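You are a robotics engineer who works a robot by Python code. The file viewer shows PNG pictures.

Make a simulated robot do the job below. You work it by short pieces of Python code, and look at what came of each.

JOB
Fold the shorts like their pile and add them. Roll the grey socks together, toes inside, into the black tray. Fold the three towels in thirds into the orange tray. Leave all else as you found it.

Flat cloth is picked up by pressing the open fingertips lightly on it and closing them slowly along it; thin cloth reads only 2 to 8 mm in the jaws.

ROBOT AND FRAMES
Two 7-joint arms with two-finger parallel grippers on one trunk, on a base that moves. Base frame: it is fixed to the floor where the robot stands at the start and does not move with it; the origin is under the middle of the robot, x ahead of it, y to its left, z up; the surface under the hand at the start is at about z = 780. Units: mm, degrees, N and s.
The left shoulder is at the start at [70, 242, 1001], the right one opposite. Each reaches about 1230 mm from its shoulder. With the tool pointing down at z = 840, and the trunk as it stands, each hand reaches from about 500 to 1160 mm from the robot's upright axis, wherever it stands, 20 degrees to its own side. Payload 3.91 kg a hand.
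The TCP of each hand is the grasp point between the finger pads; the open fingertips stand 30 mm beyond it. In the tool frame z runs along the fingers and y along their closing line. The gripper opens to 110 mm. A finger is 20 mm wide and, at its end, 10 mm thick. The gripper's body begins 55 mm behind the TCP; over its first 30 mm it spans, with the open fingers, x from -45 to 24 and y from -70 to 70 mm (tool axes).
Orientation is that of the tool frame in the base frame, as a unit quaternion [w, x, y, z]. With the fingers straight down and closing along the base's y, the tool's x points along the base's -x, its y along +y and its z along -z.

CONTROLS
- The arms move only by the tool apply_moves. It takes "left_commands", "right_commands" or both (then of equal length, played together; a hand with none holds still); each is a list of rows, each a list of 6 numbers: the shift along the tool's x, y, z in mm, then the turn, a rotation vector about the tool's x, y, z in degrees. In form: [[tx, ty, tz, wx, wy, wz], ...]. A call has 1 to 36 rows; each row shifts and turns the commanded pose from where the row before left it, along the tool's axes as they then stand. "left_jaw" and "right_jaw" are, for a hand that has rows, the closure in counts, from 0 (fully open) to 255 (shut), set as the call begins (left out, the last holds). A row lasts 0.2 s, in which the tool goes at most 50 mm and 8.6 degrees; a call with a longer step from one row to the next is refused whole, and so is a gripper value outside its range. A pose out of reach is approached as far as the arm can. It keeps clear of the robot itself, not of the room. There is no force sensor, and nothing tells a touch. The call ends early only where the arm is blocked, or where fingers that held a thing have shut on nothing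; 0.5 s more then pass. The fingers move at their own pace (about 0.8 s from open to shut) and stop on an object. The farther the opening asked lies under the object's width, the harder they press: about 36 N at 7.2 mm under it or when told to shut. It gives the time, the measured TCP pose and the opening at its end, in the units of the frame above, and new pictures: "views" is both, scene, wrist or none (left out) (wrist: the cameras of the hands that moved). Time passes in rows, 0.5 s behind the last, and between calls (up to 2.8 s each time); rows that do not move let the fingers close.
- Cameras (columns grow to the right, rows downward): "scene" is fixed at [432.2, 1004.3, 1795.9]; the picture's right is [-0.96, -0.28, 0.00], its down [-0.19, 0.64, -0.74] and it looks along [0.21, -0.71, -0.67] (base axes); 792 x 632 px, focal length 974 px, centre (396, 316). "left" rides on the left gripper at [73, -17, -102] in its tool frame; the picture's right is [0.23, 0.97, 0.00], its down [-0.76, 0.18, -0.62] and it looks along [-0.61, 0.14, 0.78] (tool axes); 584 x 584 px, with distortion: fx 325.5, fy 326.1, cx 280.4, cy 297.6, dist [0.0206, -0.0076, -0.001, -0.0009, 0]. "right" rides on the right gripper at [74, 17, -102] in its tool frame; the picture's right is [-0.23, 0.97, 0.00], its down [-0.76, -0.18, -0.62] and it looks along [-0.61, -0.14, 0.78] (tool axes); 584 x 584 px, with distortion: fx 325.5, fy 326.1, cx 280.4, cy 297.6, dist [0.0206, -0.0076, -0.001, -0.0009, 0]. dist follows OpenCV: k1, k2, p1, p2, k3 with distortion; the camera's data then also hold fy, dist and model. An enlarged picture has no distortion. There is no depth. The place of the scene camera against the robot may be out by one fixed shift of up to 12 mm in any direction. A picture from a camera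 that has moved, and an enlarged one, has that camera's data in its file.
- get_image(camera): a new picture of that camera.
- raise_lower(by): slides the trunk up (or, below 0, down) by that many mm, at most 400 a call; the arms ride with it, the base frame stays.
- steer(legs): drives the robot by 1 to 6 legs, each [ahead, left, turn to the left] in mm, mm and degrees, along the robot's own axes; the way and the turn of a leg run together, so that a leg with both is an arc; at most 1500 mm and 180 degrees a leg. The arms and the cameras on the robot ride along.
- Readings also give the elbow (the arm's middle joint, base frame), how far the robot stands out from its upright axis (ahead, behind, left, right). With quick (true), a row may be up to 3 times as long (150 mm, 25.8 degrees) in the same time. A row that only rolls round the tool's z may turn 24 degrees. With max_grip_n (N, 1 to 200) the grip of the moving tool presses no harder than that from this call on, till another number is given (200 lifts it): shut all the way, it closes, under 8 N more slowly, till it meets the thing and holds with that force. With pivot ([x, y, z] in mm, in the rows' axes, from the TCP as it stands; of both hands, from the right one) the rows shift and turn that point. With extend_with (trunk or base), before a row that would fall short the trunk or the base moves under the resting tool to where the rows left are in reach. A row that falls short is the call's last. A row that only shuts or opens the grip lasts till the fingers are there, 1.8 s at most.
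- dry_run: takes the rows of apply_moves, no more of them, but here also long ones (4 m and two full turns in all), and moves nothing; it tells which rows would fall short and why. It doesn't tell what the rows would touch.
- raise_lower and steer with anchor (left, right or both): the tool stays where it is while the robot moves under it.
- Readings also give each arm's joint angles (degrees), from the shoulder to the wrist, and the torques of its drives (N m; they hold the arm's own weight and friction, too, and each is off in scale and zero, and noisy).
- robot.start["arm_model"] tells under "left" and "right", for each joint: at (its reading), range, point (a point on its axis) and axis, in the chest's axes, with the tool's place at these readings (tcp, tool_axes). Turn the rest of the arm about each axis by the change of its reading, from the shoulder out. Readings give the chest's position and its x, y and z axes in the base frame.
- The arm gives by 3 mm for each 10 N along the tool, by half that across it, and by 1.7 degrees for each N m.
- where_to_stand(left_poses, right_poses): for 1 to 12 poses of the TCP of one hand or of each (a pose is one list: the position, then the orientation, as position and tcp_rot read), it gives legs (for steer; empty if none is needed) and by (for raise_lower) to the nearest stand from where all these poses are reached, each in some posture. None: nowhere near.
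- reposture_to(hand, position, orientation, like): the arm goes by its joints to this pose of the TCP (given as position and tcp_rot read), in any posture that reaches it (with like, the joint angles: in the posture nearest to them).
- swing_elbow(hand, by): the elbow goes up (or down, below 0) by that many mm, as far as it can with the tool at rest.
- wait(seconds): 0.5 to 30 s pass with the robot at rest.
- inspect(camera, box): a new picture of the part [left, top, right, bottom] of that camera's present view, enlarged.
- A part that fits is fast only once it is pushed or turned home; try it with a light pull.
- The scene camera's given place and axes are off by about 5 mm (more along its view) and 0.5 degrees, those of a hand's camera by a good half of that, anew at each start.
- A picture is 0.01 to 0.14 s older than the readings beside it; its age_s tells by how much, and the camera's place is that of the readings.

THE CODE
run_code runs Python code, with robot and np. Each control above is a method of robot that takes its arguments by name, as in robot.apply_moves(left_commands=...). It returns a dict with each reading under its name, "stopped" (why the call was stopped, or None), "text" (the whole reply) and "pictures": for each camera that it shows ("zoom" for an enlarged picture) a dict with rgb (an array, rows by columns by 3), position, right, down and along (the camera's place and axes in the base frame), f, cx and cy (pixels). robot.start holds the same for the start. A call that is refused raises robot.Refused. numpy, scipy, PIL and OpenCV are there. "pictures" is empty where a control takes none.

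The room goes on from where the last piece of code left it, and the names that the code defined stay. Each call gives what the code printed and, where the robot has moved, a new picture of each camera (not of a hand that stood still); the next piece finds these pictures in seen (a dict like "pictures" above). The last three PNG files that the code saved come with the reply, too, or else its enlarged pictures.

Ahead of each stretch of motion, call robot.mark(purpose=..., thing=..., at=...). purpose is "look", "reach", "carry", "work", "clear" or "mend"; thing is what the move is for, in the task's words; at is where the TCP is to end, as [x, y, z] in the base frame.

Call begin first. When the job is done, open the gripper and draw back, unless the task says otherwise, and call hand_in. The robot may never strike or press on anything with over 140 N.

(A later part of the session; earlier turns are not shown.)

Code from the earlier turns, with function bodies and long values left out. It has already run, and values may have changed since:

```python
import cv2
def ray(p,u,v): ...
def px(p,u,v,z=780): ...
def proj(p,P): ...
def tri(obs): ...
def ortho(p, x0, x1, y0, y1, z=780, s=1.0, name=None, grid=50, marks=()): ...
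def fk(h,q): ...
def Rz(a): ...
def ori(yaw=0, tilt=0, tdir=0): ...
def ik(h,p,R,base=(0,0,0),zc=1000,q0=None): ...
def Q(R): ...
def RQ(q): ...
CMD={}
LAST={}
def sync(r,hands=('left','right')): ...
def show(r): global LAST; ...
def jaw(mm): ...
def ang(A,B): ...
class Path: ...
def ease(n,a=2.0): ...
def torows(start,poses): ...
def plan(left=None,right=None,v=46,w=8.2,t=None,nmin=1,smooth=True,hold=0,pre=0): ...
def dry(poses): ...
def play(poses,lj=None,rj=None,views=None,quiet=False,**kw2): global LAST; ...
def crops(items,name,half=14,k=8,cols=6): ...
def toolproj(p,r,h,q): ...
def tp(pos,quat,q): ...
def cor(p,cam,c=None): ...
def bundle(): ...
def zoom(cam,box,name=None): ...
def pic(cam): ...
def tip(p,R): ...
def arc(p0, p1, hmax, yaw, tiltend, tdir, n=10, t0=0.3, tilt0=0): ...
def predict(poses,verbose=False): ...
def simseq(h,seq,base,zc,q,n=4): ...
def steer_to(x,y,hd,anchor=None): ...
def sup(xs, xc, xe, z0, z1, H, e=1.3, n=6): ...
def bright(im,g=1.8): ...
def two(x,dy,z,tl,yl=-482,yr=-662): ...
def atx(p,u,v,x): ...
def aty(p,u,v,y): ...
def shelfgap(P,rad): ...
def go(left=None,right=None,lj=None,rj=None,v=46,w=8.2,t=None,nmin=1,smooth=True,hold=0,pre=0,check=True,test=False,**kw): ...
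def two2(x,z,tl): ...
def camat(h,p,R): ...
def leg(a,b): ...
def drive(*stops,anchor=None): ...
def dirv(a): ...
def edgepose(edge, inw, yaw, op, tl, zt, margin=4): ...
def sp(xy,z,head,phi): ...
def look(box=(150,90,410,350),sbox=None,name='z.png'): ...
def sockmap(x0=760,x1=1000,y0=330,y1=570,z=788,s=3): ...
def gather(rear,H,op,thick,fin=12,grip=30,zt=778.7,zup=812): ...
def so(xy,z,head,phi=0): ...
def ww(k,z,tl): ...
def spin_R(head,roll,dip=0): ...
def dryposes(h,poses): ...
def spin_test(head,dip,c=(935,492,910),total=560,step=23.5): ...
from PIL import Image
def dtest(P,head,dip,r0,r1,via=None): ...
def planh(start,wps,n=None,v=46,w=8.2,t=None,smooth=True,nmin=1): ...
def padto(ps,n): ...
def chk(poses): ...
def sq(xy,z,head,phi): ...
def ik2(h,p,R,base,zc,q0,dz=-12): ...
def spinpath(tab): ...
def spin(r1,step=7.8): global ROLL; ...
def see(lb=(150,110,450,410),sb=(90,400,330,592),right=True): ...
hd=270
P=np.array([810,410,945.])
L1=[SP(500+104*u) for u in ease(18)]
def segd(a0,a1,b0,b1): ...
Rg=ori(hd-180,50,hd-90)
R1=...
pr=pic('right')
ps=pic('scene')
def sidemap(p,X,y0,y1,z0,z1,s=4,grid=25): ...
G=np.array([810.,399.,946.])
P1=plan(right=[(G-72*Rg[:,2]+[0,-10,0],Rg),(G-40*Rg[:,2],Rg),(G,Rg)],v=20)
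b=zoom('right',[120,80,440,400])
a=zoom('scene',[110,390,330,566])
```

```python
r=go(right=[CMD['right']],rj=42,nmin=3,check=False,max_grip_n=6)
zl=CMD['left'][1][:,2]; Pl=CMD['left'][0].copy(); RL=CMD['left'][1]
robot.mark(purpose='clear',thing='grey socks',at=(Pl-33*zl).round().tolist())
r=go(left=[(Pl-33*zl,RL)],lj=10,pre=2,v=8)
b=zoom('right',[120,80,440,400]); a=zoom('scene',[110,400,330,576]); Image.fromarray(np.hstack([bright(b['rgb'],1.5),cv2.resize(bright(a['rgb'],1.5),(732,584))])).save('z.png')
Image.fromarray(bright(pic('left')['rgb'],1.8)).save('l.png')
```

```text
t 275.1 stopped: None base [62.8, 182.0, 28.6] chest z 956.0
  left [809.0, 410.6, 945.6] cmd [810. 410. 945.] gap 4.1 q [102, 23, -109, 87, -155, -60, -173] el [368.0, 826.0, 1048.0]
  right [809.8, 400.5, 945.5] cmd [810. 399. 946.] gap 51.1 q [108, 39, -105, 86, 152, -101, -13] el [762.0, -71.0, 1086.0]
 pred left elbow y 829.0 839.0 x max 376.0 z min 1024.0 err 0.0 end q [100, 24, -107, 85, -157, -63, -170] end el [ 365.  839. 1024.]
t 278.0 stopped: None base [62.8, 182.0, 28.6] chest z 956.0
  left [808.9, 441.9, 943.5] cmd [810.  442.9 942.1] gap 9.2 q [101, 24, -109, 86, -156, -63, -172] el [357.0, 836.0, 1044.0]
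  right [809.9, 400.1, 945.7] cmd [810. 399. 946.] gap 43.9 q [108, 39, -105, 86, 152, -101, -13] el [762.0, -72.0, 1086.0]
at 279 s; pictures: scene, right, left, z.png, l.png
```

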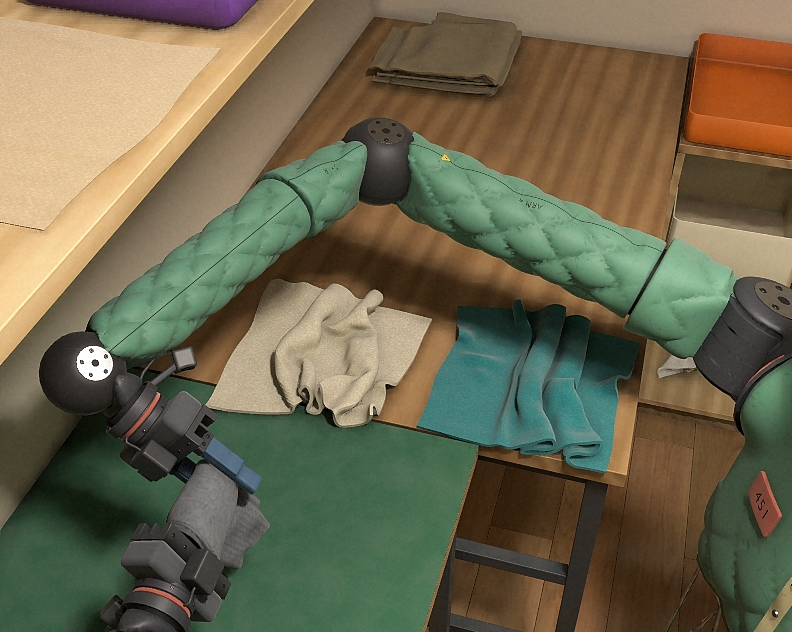

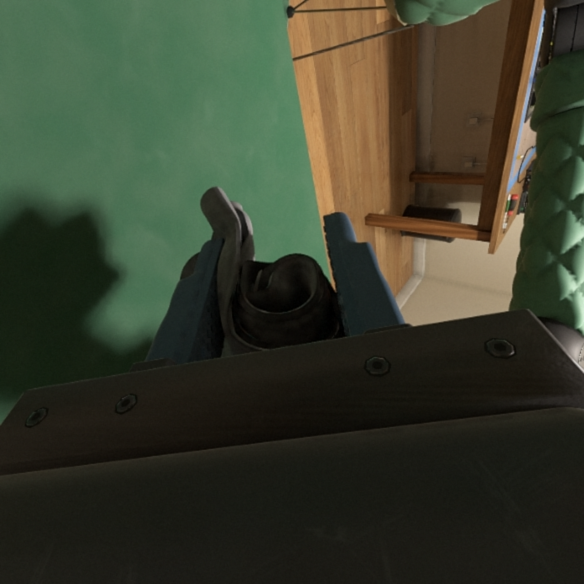

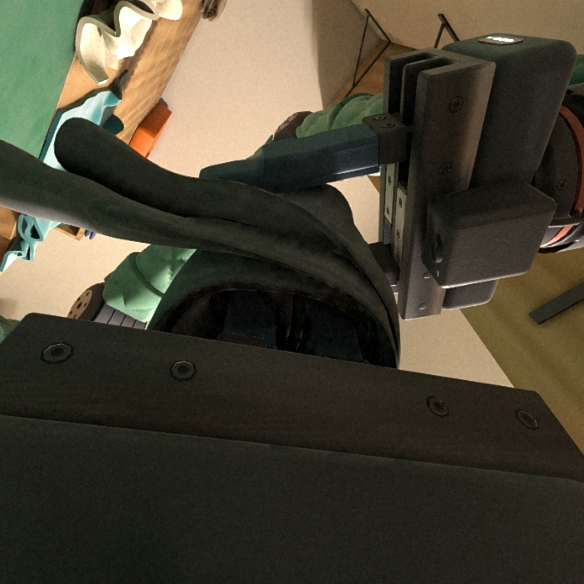

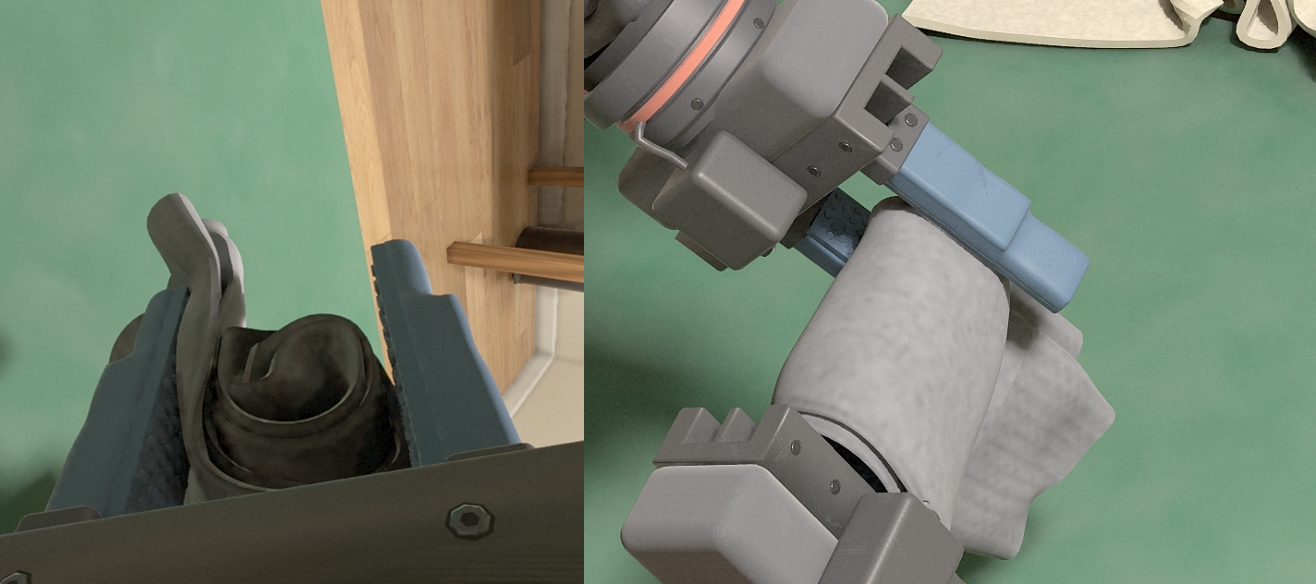

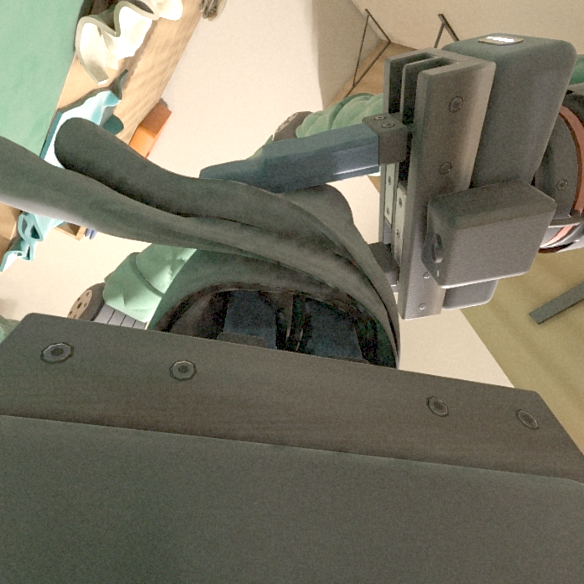

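```python
r=go(right=[CMD['right']],rj=0,nmin=5,check=False,max_grip_n=14)
b=zoom('right',[120,80,440,400]); a=zoom('scene',[110,400,330,576]); Image.fromarray(np.hstack([bright(b['rgb'],1.5),cv2.resize(bright(a['rgb'],1.5),(732,584))])).save('z.png')
Image.fromarray(bright(pic('left')['rgb'],1.8)).save('l.png')
```

```text
t 281.6 stopped: None base [62.8, 182.0, 28.6] chest z 956.0
  left [808.4, 442.6, 943.5] cmd [810.  442.9 942.1] gap 8.7 q [101, 24, -109, 86, -156, -63, -172] el [357.0, 837.0, 1044.0]
  right [809.9, 400.5, 945.3] cmd [810. 399. 946.] gap 40.2 q [108, 39, -105, 86, 152, -102, -13] el [762.0, -71.0, 1086.0]
at 283 s; pictures: scene, right, z.png, l.png
```

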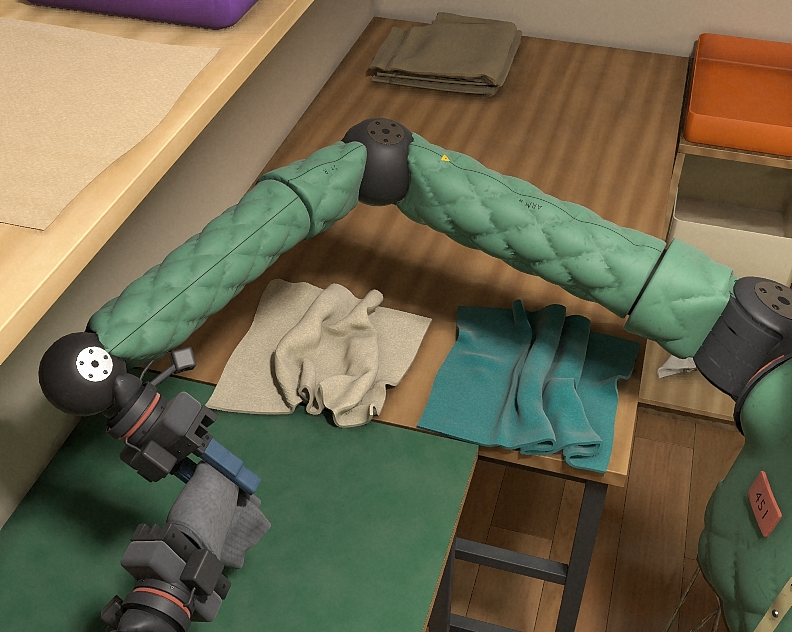

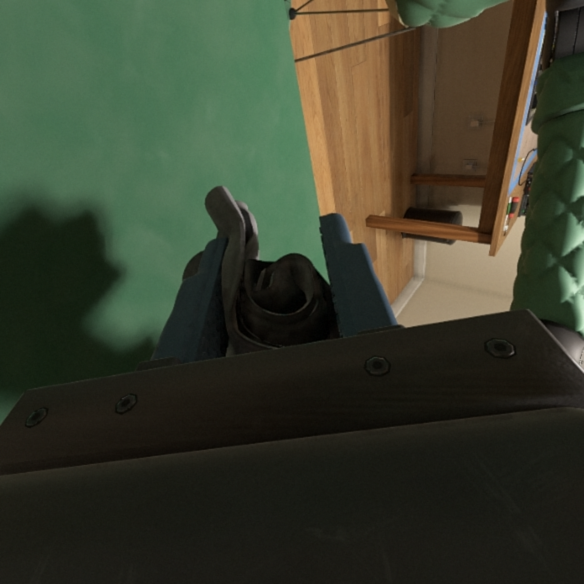

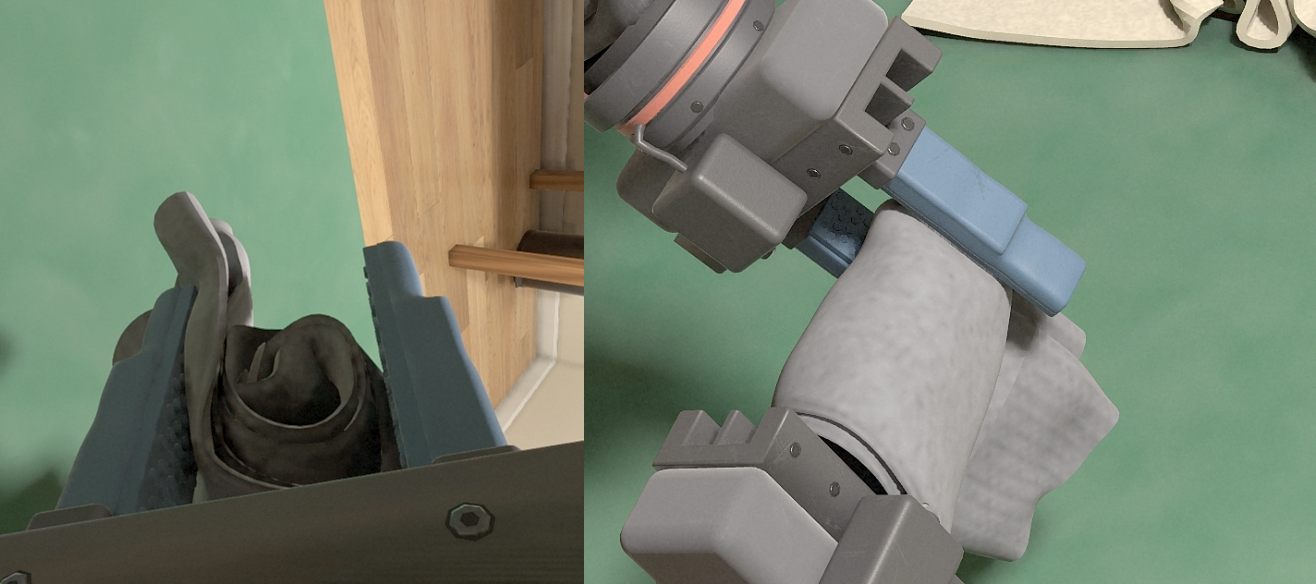

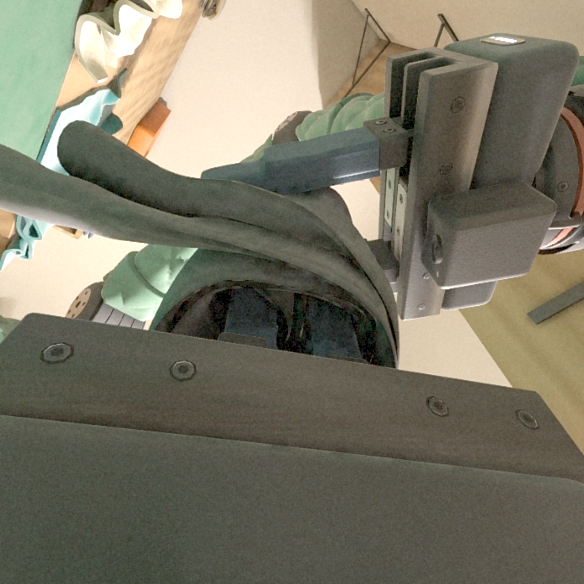

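```python
b=zoom('right',[190,200,390,400]); im=cv2.resize(bright(b['rgb'],2.6),None,fx=1.6,fy=1.6,interpolation=cv2.INTER_CUBIC)
Pl=np.array(LAST['left_position']); RL=CMD['left'][1]; Rr=CMD['right'][1]
def circ(c,rad,n=48):
    a=np.linspace(0,2*np.pi,n); return c+rad*(np.cos(a)[:,None]*RL[:,0]+np.sin(a)[:,None]*RL[:,1])
for d,rad,col in [(52,15,(255,0,0)),(30,15,(0,255,0)),(40,24,(255,255,0))]:
    uv=proj(b,circ(Pl+d*RL[:,2],rad))*1.6
    cv2.polylines(im,[uv.astype(np.int32)],True,col,1,cv2.LINE_AA)
Image.fromarray(im).save('z.png')
a=zoom('scene',[150,430,290,542]); im=cv2.resize(bright(a['rgb'],1.6),None,fx=1.3,fy=1.3,interpolation=cv2.INTER_CUBIC)
for d,rad,col in [(52,15,(255,0,0)),(30,24,(0,255,0)),(40,24,(255,255,0)),(-50,35,(0,255,255))]:
    uv=proj(a,circ(Pl+d*RL[:,2],rad))*1.3
    cv2.polylines(im,[uv.astype(np.int32)],True,col,1,cv2.LINE_AA)
Image.fromarray(im).save('o1.png')
print(LAST['left_joint torques'],LAST['right_joint torques'])
```

```text
[54.84, 0.05, 13.17, -3.98, 0.42, 0.88, -0.22] [37.72, -4.0, 24.59, -0.96, 2.02, -0.61, 0.12]
at 287 s; pictures: z.png, o1.png
```

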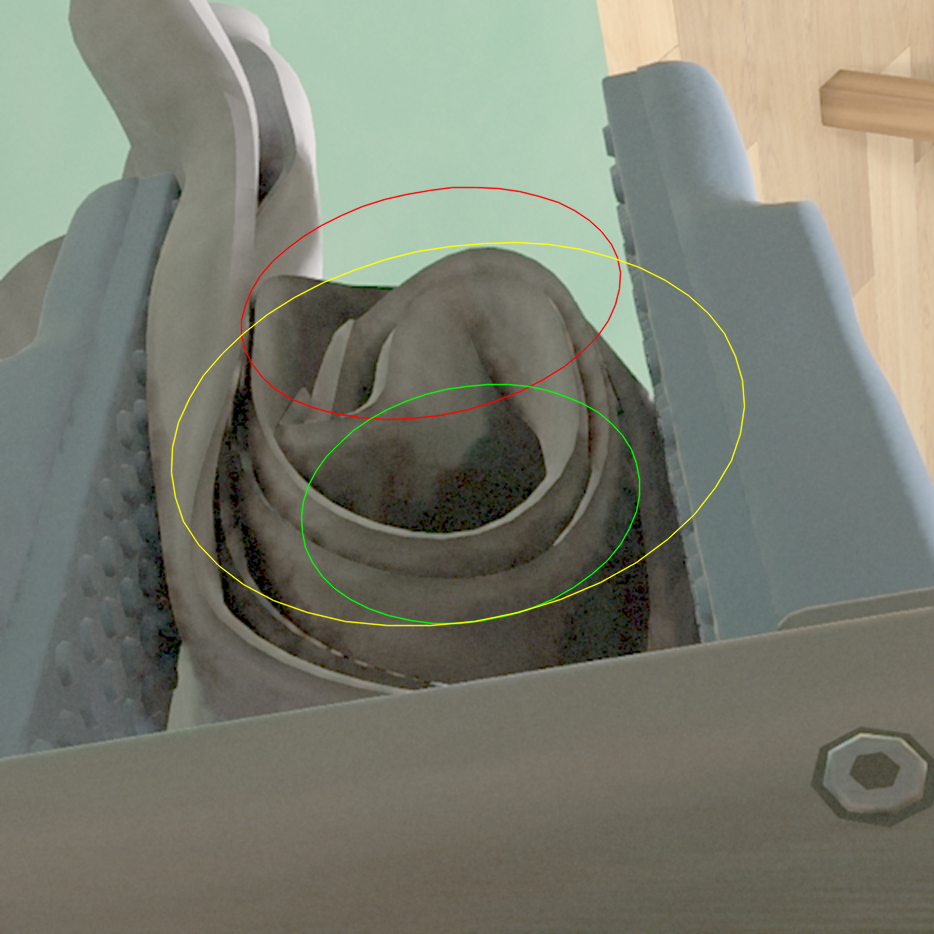

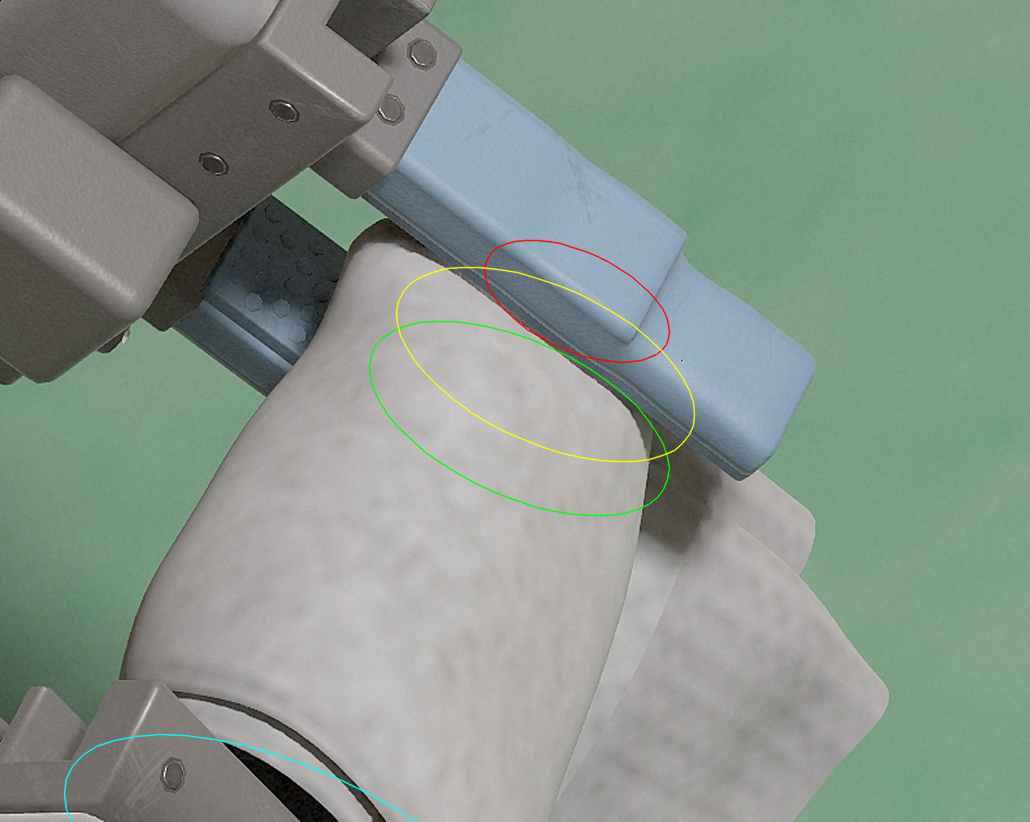

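```python
robot.mark(purpose='clear',thing='grey socks',at=[810,450,941])
r=go(left=[CMD['left']],right=[CMD['right']],lj=19,rj=48,nmin=3,check=False,quiet=True); print(r['left_finger_gap'],r['right_finger_gap'])
Image.fromarray(bright(pic('left')['rgb'],1.8)).save('l.png')
Pl=CMD['left'][0].copy()
r=go(left=[(Pl-7*zl,spin_R(270,604-20,-5))],right=[CMD['right']],lj=12.3,rj=45,pre=2,v=4,check=False)
def see2():
    b=zoom('right',[150,130,430,410]); a=zoom('scene',[110,410,330,586]); Image.fromarray(np.hstack([bright(b['rgb'],2.0),cv2.resize(bright(a['rgb'],1.5),(732,584))])).save('z.png')
see2()
```

```text
16.8 46.9
STOPPED time_s: 290.2
left_position: [809.5, 449.8, 941.9]
left_tcp_rot: [0.685, 0.625, 0.252, -0.277]
left_finger_gap: 11.7
left_joint angles: [103.3, 24.0, -112.5, 85.1, -152.5, -64.5, -156.5]
left_joint torques: [57.97, -1.84, 14.31, -1.59, 1.05, -0.12, -0.31]
left_elbow: [357.0, 833.0, 1059.0]
right_position: [809.0, 400.3, 946.5]
right_tcp_rot: [-0.299, -0.641, 0.641, 0.298]
right_finger_gap: 43.9
right_joint angles: [108.7, 39.1, -105.3, 85.6, 152.3, -101.5, -13.1]
right_joint torques: [36.37, -4.14, 22.64, -3.35, 0.84, -0.05, 0.01]
right_elbow: [761.0, -70.0, 1088.0]
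left joints allow a turn about the tool's z of: [20.0, -340.0]
right joints allow a turn about the tool's z of: [190.0, -170.0]
trunk travel left (down, up): [-401.0, 539.0]
robot x, y, heading: [62.8, 182.0, 28.6]
stands out: [960.0, 270.0, 520.0, 650.0]
chest position: [73.4, 187.4, 955.2]
chest axes: [[0.8789, 0.4768, -0.0113], [-0.4769, 0.879, 0.0013], [0.0105, 0.0042, 0.9999]]
stopped in row 6 (right hand): the held thing left the tool; the commanded pose is now the measured one
t 290.2 stopped: stopped in row 6 (right hand): the held thing left the tool; the commanded pose is now the measured one base [62.8, 182.0, 28.6] chest z 955.2
  left [809.5, 449.8, 941.9] cmd [809.5 449.8 941.9] gap 11.7 q [103, 24, -112, 85, -152, -64, -156] el [357.0, 833.0, 1059.0]
  right [809.0, 400.3, 946.5] cmd [809.  400.3 946.5] gap 43.9 q [109, 39, -105, 86, 152, -102, -13] el [761.0, -70.0, 1088.0]
at 291 s; pictures: scene, right, left, l.png, z.png
```

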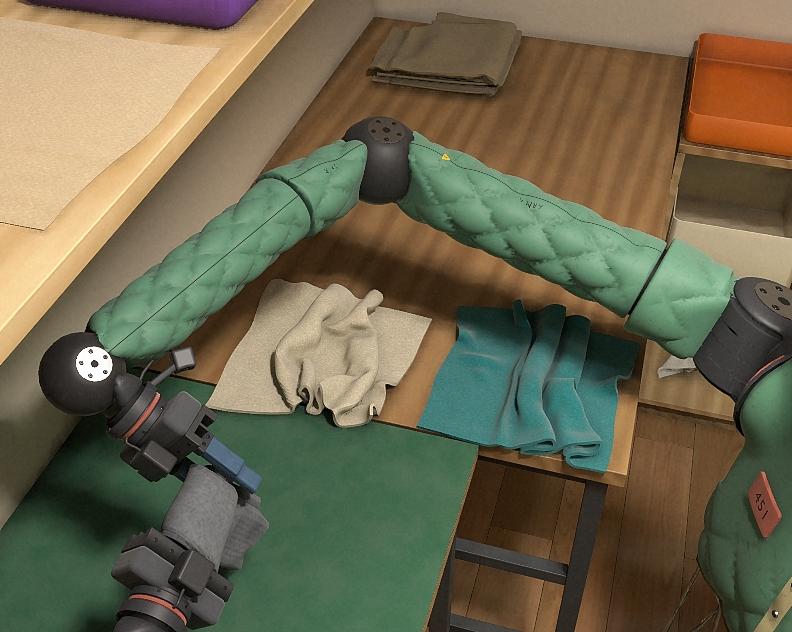

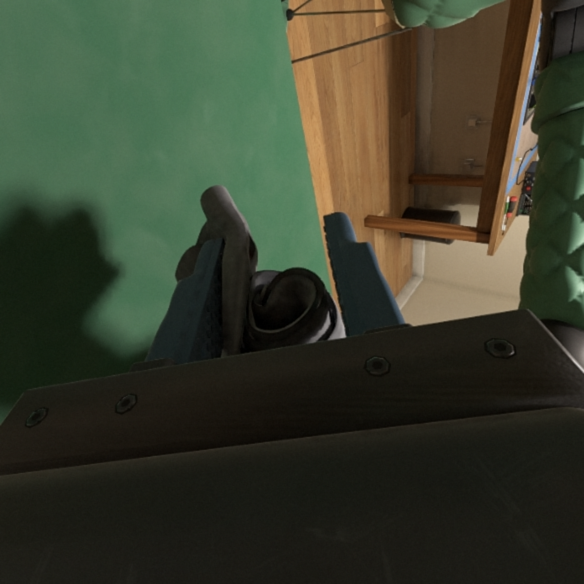

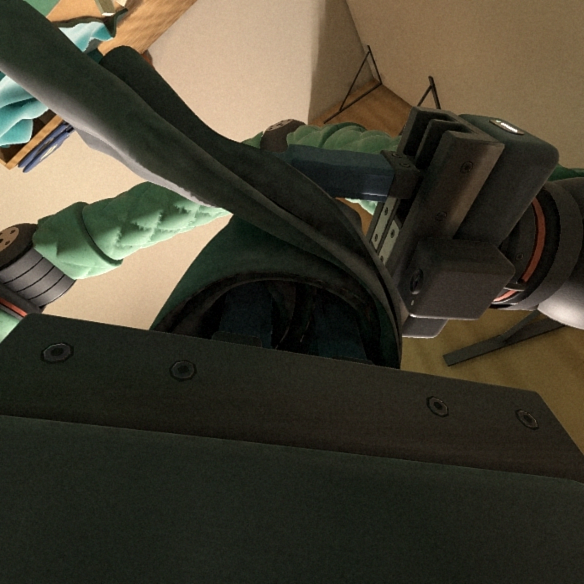

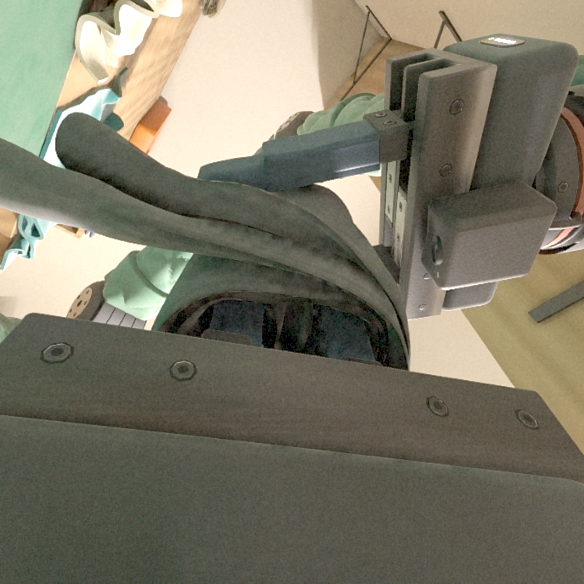

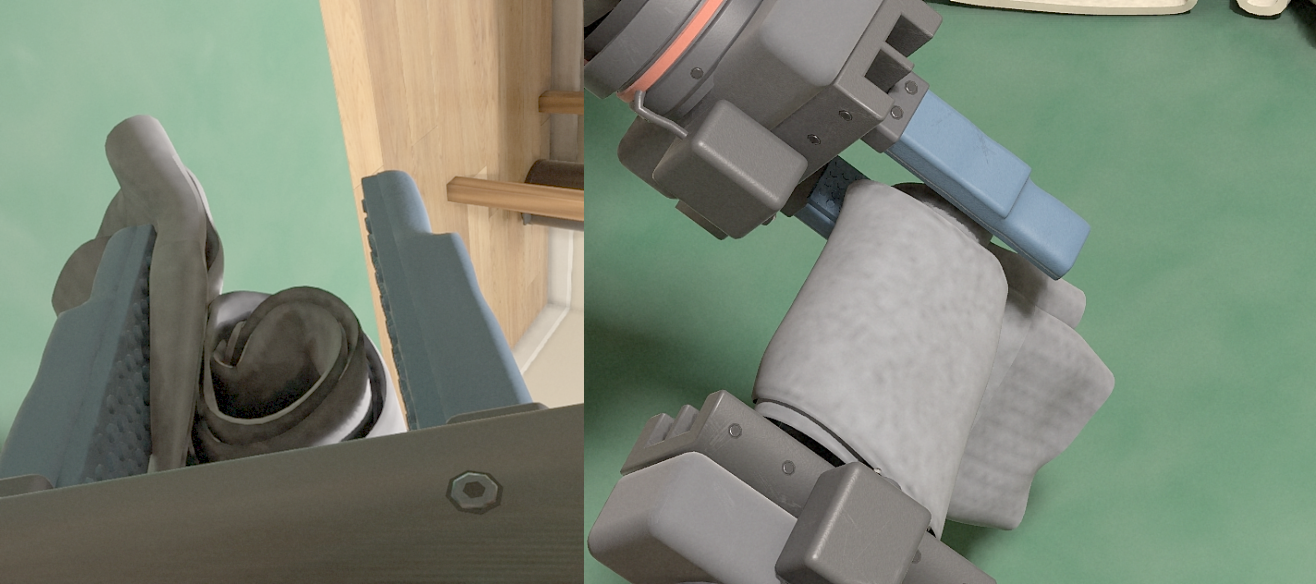

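```python
CMD['right']=(CMD['right'][0],Rg); CMD['left']=(CMD['left'][0],CMD['left'][1])
G2=np.array([809.5,441.,943.])
robot.mark(purpose='mend',thing='grey socks',at=(G2-55*Rg[:,2]).round().tolist())
sync(LAST)
r=go(left=[CMD['left']],right=[(G-45*Rg[:,2]+[0,4,0],Rg),(G2-62*Rg[:,2]+[0,-8,0],Rg)],lj=27,rj=88,v=20,pre=1,max_grip_n=40)
see2(); Image.fromarray(bright(pic('left')['rgb'],1.8)).save('l.png')
```

```text
pred left elbow y 833.0 833.0 x max 365.0 z min 1049.0 err 0.0 end q [103, 24, -113, 84, -152, -65, -156] end el [ 365.  833. 1049.]
 pred right elbow y -64.0 -10.0 x max 770.0 z min 1077.0 err 0.0 end q [108, 33, -105, 73, 154, -108, -15] end el [ 770.  -10. 1088.]
t 293.7 stopped: None base [62.8, 182.0, 28.6] chest z 955.3
  left [809.7, 449.6, 941.8] cmd [809.5 449.8 941.9] gap 26.2 q [103, 24, -112, 85, -152, -64, -156] el [357.0, 832.0, 1060.0]
  right [857.2, 432.6, 982.8] cmd [857.  433.  982.9] gap 88.3 q [109, 33, -104, 74, 153, -108, -15] el [763.0, -18.0, 1099.0]
at 295 s; pictures: scene, right, left, z.png, l.png
```

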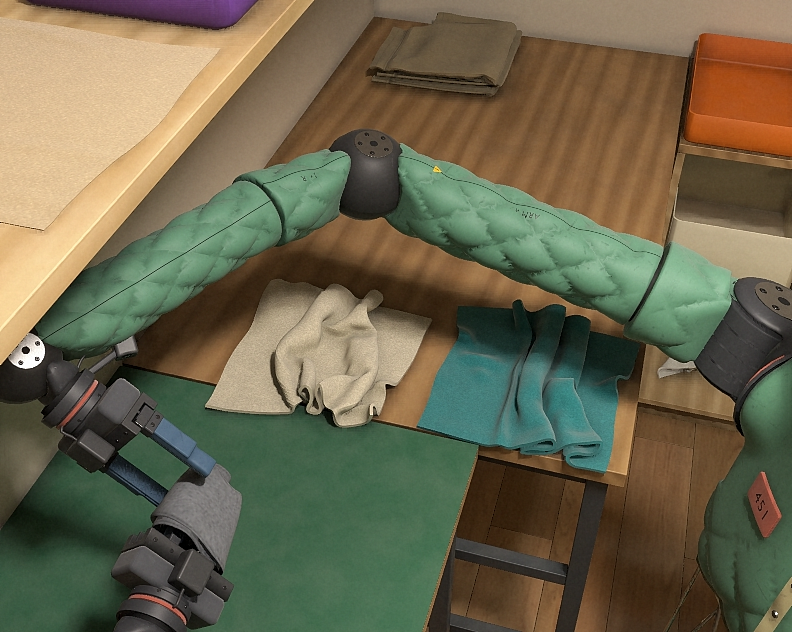

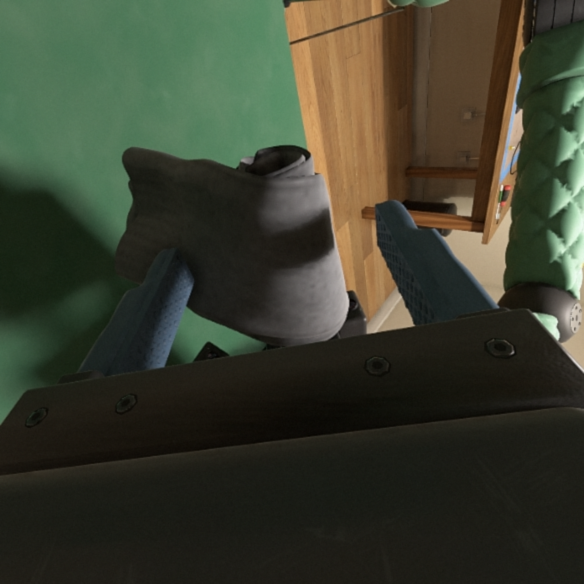

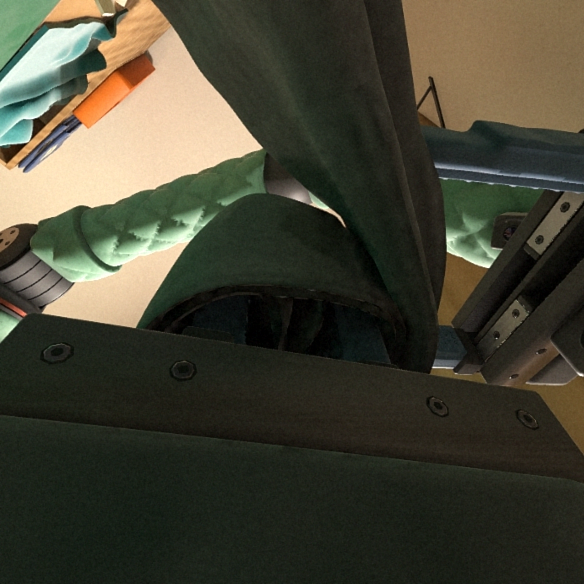

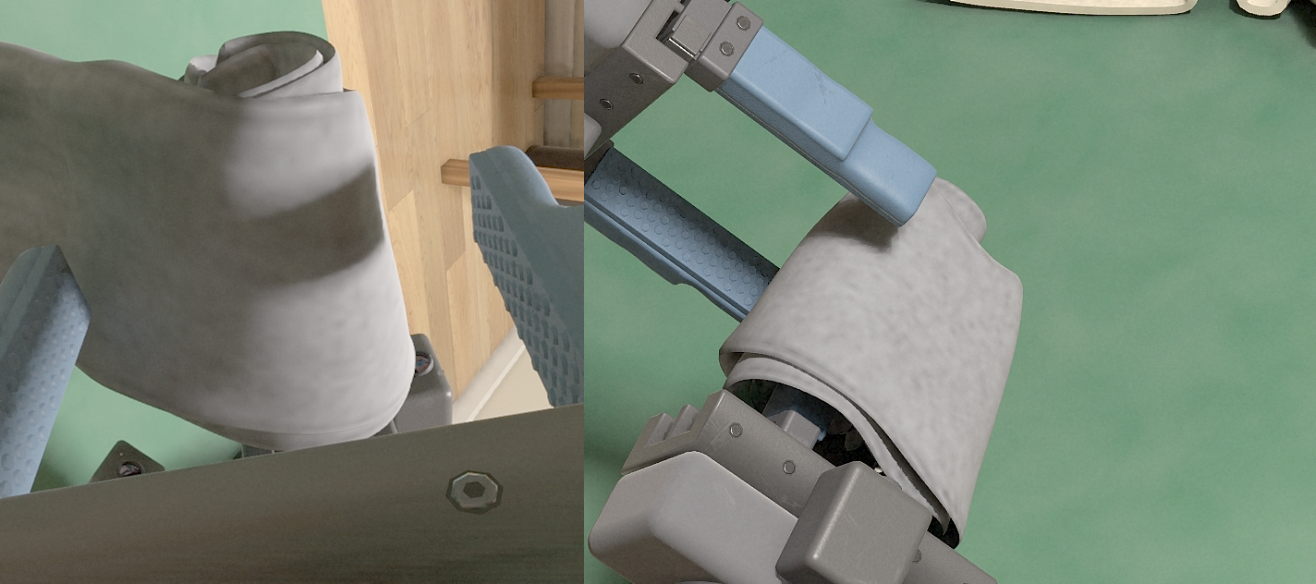

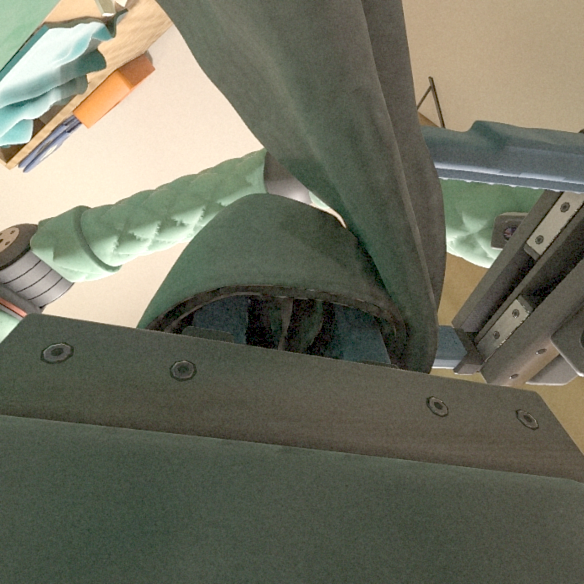

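```python
G2=np.array([809.5,438.,942.])
robot.mark(purpose='reach',thing='grey socks',at=G2.round().tolist())
r=go(left=[CMD['left']],right=[(G2-35*Rg[:,2],Rg),(G2+2*Rg[:,2],Rg)],lj=9,v=16,quiet=True)
r=go(right=[CMD['right']],rj=50,nmin=4,check=False,max_grip_n=10)
see2(); Image.fromarray(bright(pic('left')['rgb'],1.8)).save('l.png')
```

```text
pred left elbow y 833.0 833.0 x max 365.0 z min 1049.0 err 0.0 end q [103, 24, -113, 84, -152, -65, -156] end el [ 365.  833. 1049.]
 pred right elbow y -29.0 -11.0 x max 773.0 z min 1074.0 err 0.0 end q [107, 35, -105, 82, 153, -101, -13] end el [ 773.  -29. 1074.]
t 300.4 stopped: None base [62.8, 182.0, 28.6] chest z 955.8
  left [809.1, 449.8, 941.9] cmd [809.5 449.8 941.9] gap 8.7 q [103, 24, -112, 85, -152, -64, -156] el [357.0, 833.0, 1059.9]
  right [808.1, 437.9, 940.2] cmd [808.  438.  940.7] gap 50.4 q [108, 35, -105, 83, 153, -101, -13] el [765.0, -35.0, 1087.0]
at 302 s; pictures: scene, right, left, z.png, l.png
```

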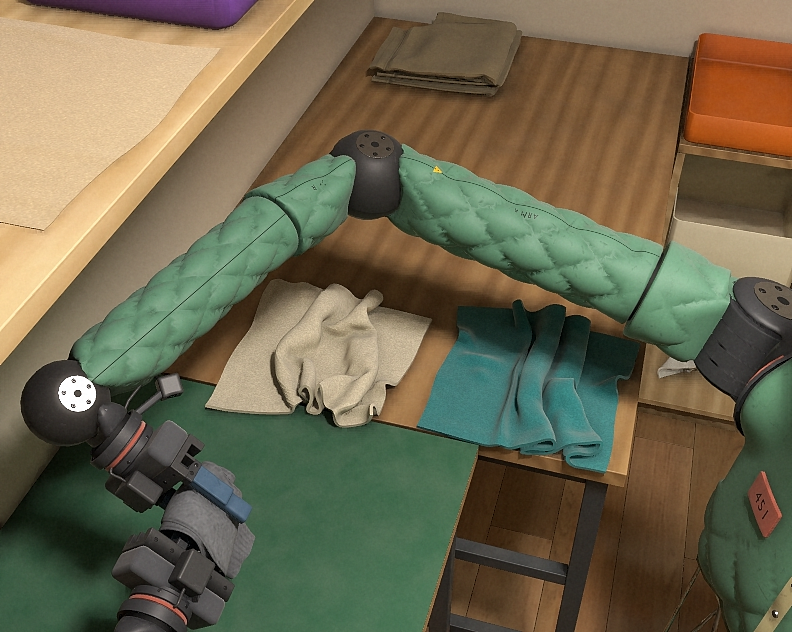

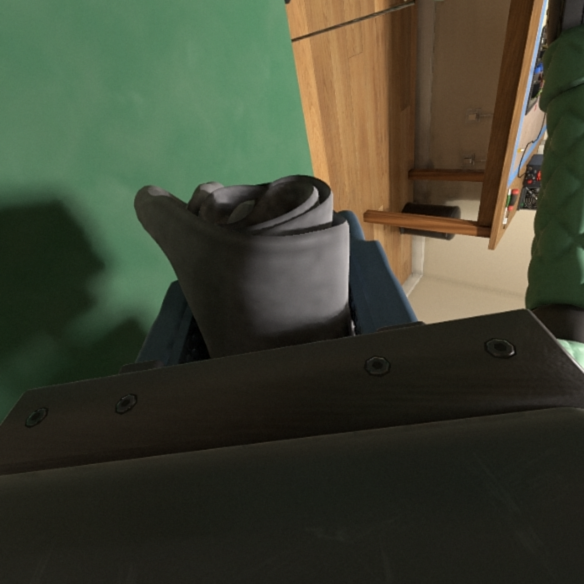

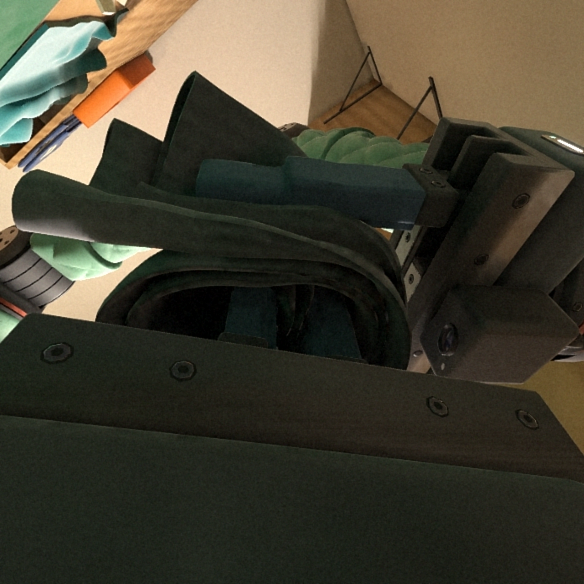

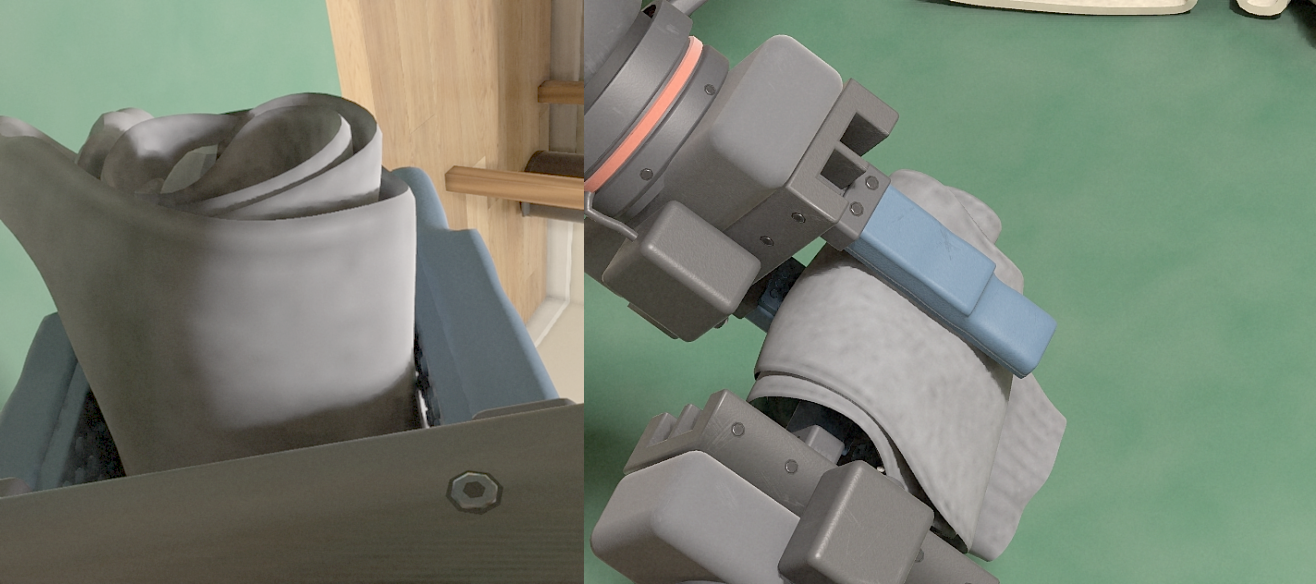

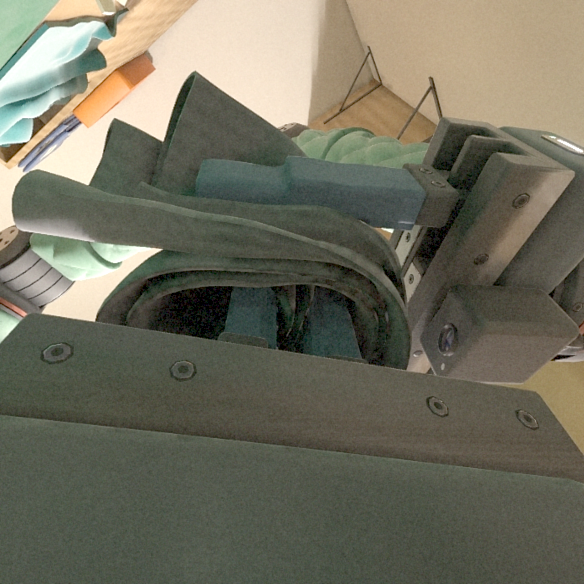

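```python
Pl=CMD['left'][0].copy(); RL=CMD['left'][1]; zl=RL[:,2]
robot.mark(purpose='clear',thing='grey socks',at=(Pl-12*zl).round().tolist())
r=go(left=[(Pl-12*zl,RL)],v=5,check=False)
see2(); Image.fromarray(bright(pic('left')['rgb'],1.8)).save('l.png')
```

```text
t 303.5 stopped: None base [62.8, 182.0, 28.6] chest z 955.8
  left [809.5, 462.5, 940.0] cmd [809.5 461.7 940.8] gap 8.5 q [103, 24, -113, 84, -153, -66, -156] el [353.0, 836.0, 1058.0]
  right [808.1, 438.0, 940.3] cmd [808.  438.  940.7] gap 50.1 q [108, 35, -105, 83, 153, -101, -13] el [765.0, -35.0, 1087.0]
at 305 s; pictures: scene, left, z.png, l.png
```

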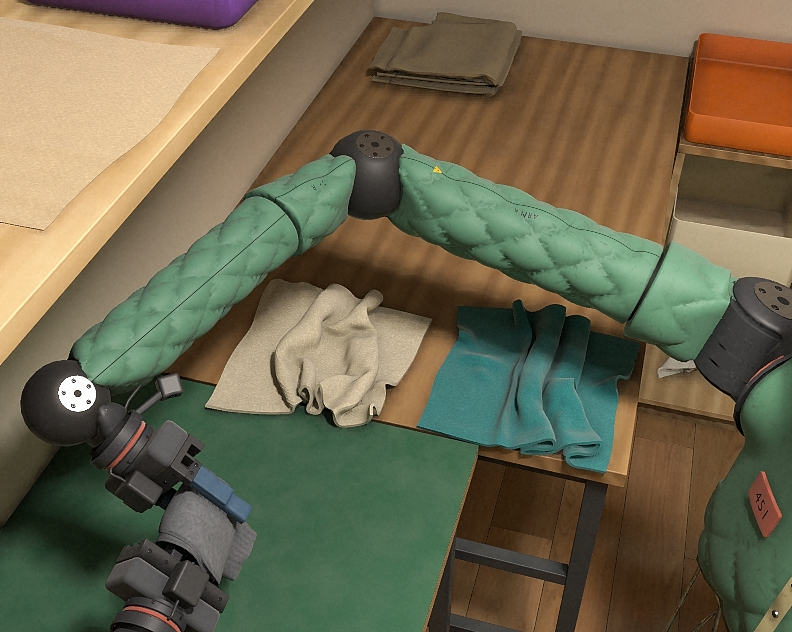

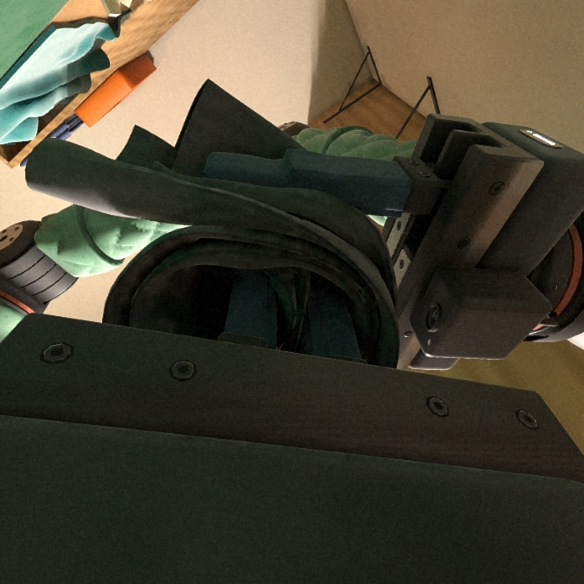

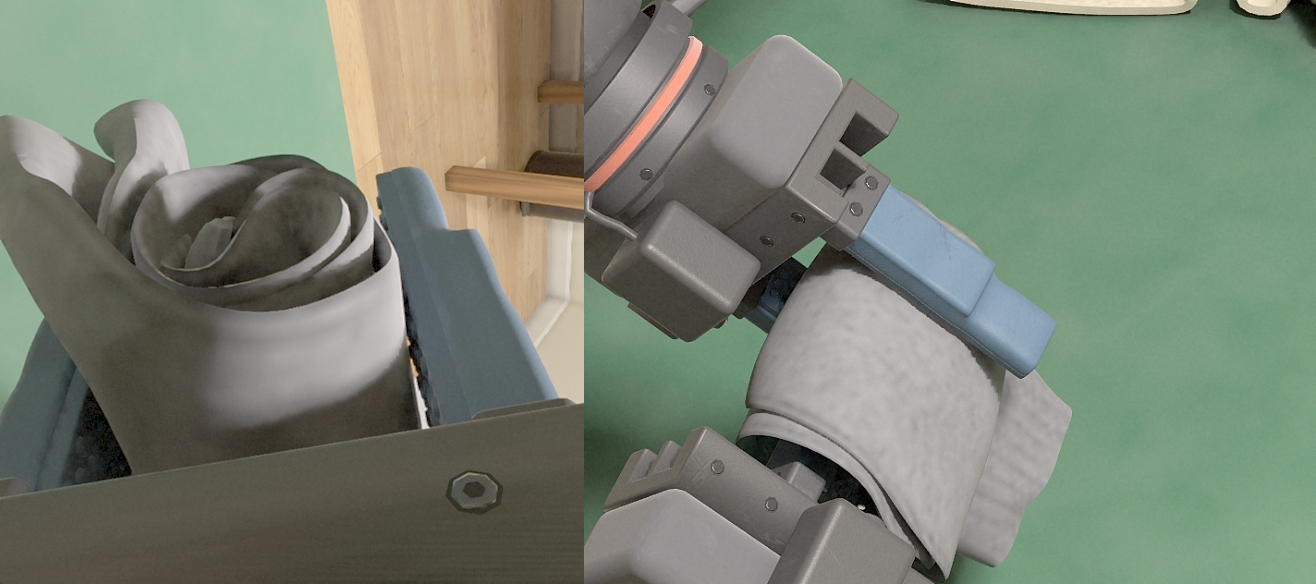

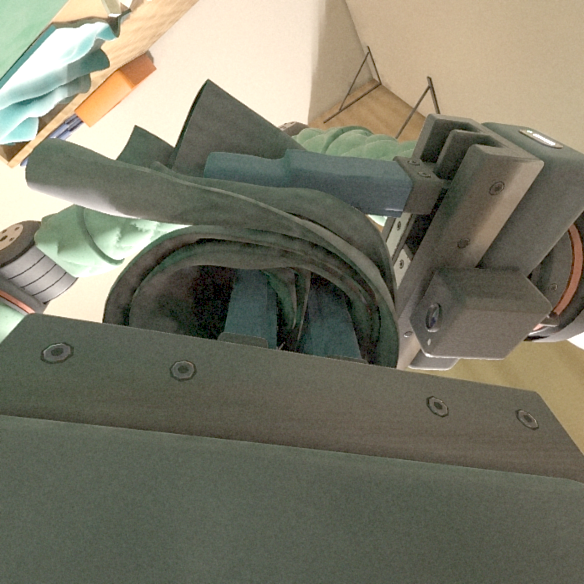

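```python
Pl=CMD['left'][0].copy()
robot.mark(purpose='clear',thing='grey socks',at=(Pl-12*zl).round().tolist())
r=go(left=[CMD['left']],right=[CMD['right']],lj=16,rj=42,nmin=3,check=False,quiet=True); print(r['left_finger_gap'],r['right_finger_gap'])
A=zoom('right',[150,130,430,410])['rgb']
r=go(left=[(Pl-10*zl,RL)],v=5,check=False)
B=zoom('right',[150,130,430,410])['rgb']
see2(); Image.fromarray(bright(pic('left')['rgb'],1.8)).save('l.png'); Image.fromarray(bright(np.hstack([A,B]),2)).save('o1.png')
```

```text
STOPPED time_s: 306.6
left_position: [809.0, 462.3, 941.5]
left_tcp_rot: [0.684, 0.625, 0.253, -0.279]
left_finger_gap: 15.2
left_joint angles: [103.3, 24.5, -112.6, 84.6, -153.0, -65.6, -155.7]
left_joint torques: [58.55, -1.48, 13.98, -3.34, 1.01, 0.08, -0.09]
left_elbow: [353.0, 836.0, 1059.0]
right_position: [807.8, 438.1, 941.0]
right_tcp_rot: [0.296, 0.642, -0.641, -0.298]
right_finger_gap: 41.4
right_joint angles: [107.6, 35.5, -104.9, 82.7, 152.3, -100.5, -13.2]
right_joint torques: [37.97, -3.03, 22.36, -2.16, 1.1, -0.21, 0.04]
right_elbow: [765.0, -36.0, 1087.0]
left joints allow a turn about the tool's z of: [20.0, -340.0]
right joints allow a turn about the tool's z of: [190.0, -170.0]
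trunk travel left (down, up): [-402.0, 538.0]
robot x, y, heading: [62.8, 182.0, 28.6]
stands out: [970.0, 270.0, 530.0, 620.0]
chest position: [73.5, 187.8, 955.8]
chest axes: [[0.8789, 0.4768, -0.0116], [-0.4769, 0.879, 0.001], [0.0106, 0.0046, 0.9999]]
stopped in row 2 (right hand): the held thing left the tool; the commanded pose is now the measured one
15.2 41.4
t 307.3 stopped: None base [62.8, 182.0, 28.6] chest z 955.8
  left [808.9, 470.3, 939.4] cmd [809.5 471.7 939.9] gap 15.4 q [103, 25, -113, 84, -153, -66, -156] el [351.0, 839.0, 1057.0]
  right [807.9, 439.4, 939.7] cmd [807.8 438.1 941. ] gap 41.2 q [108, 35, -105, 83, 152, -100, -13] el [765.0, -35.0, 1087.0]
at 308 s; pictures: scene, right, left, z.png, l.png, o1.png
```

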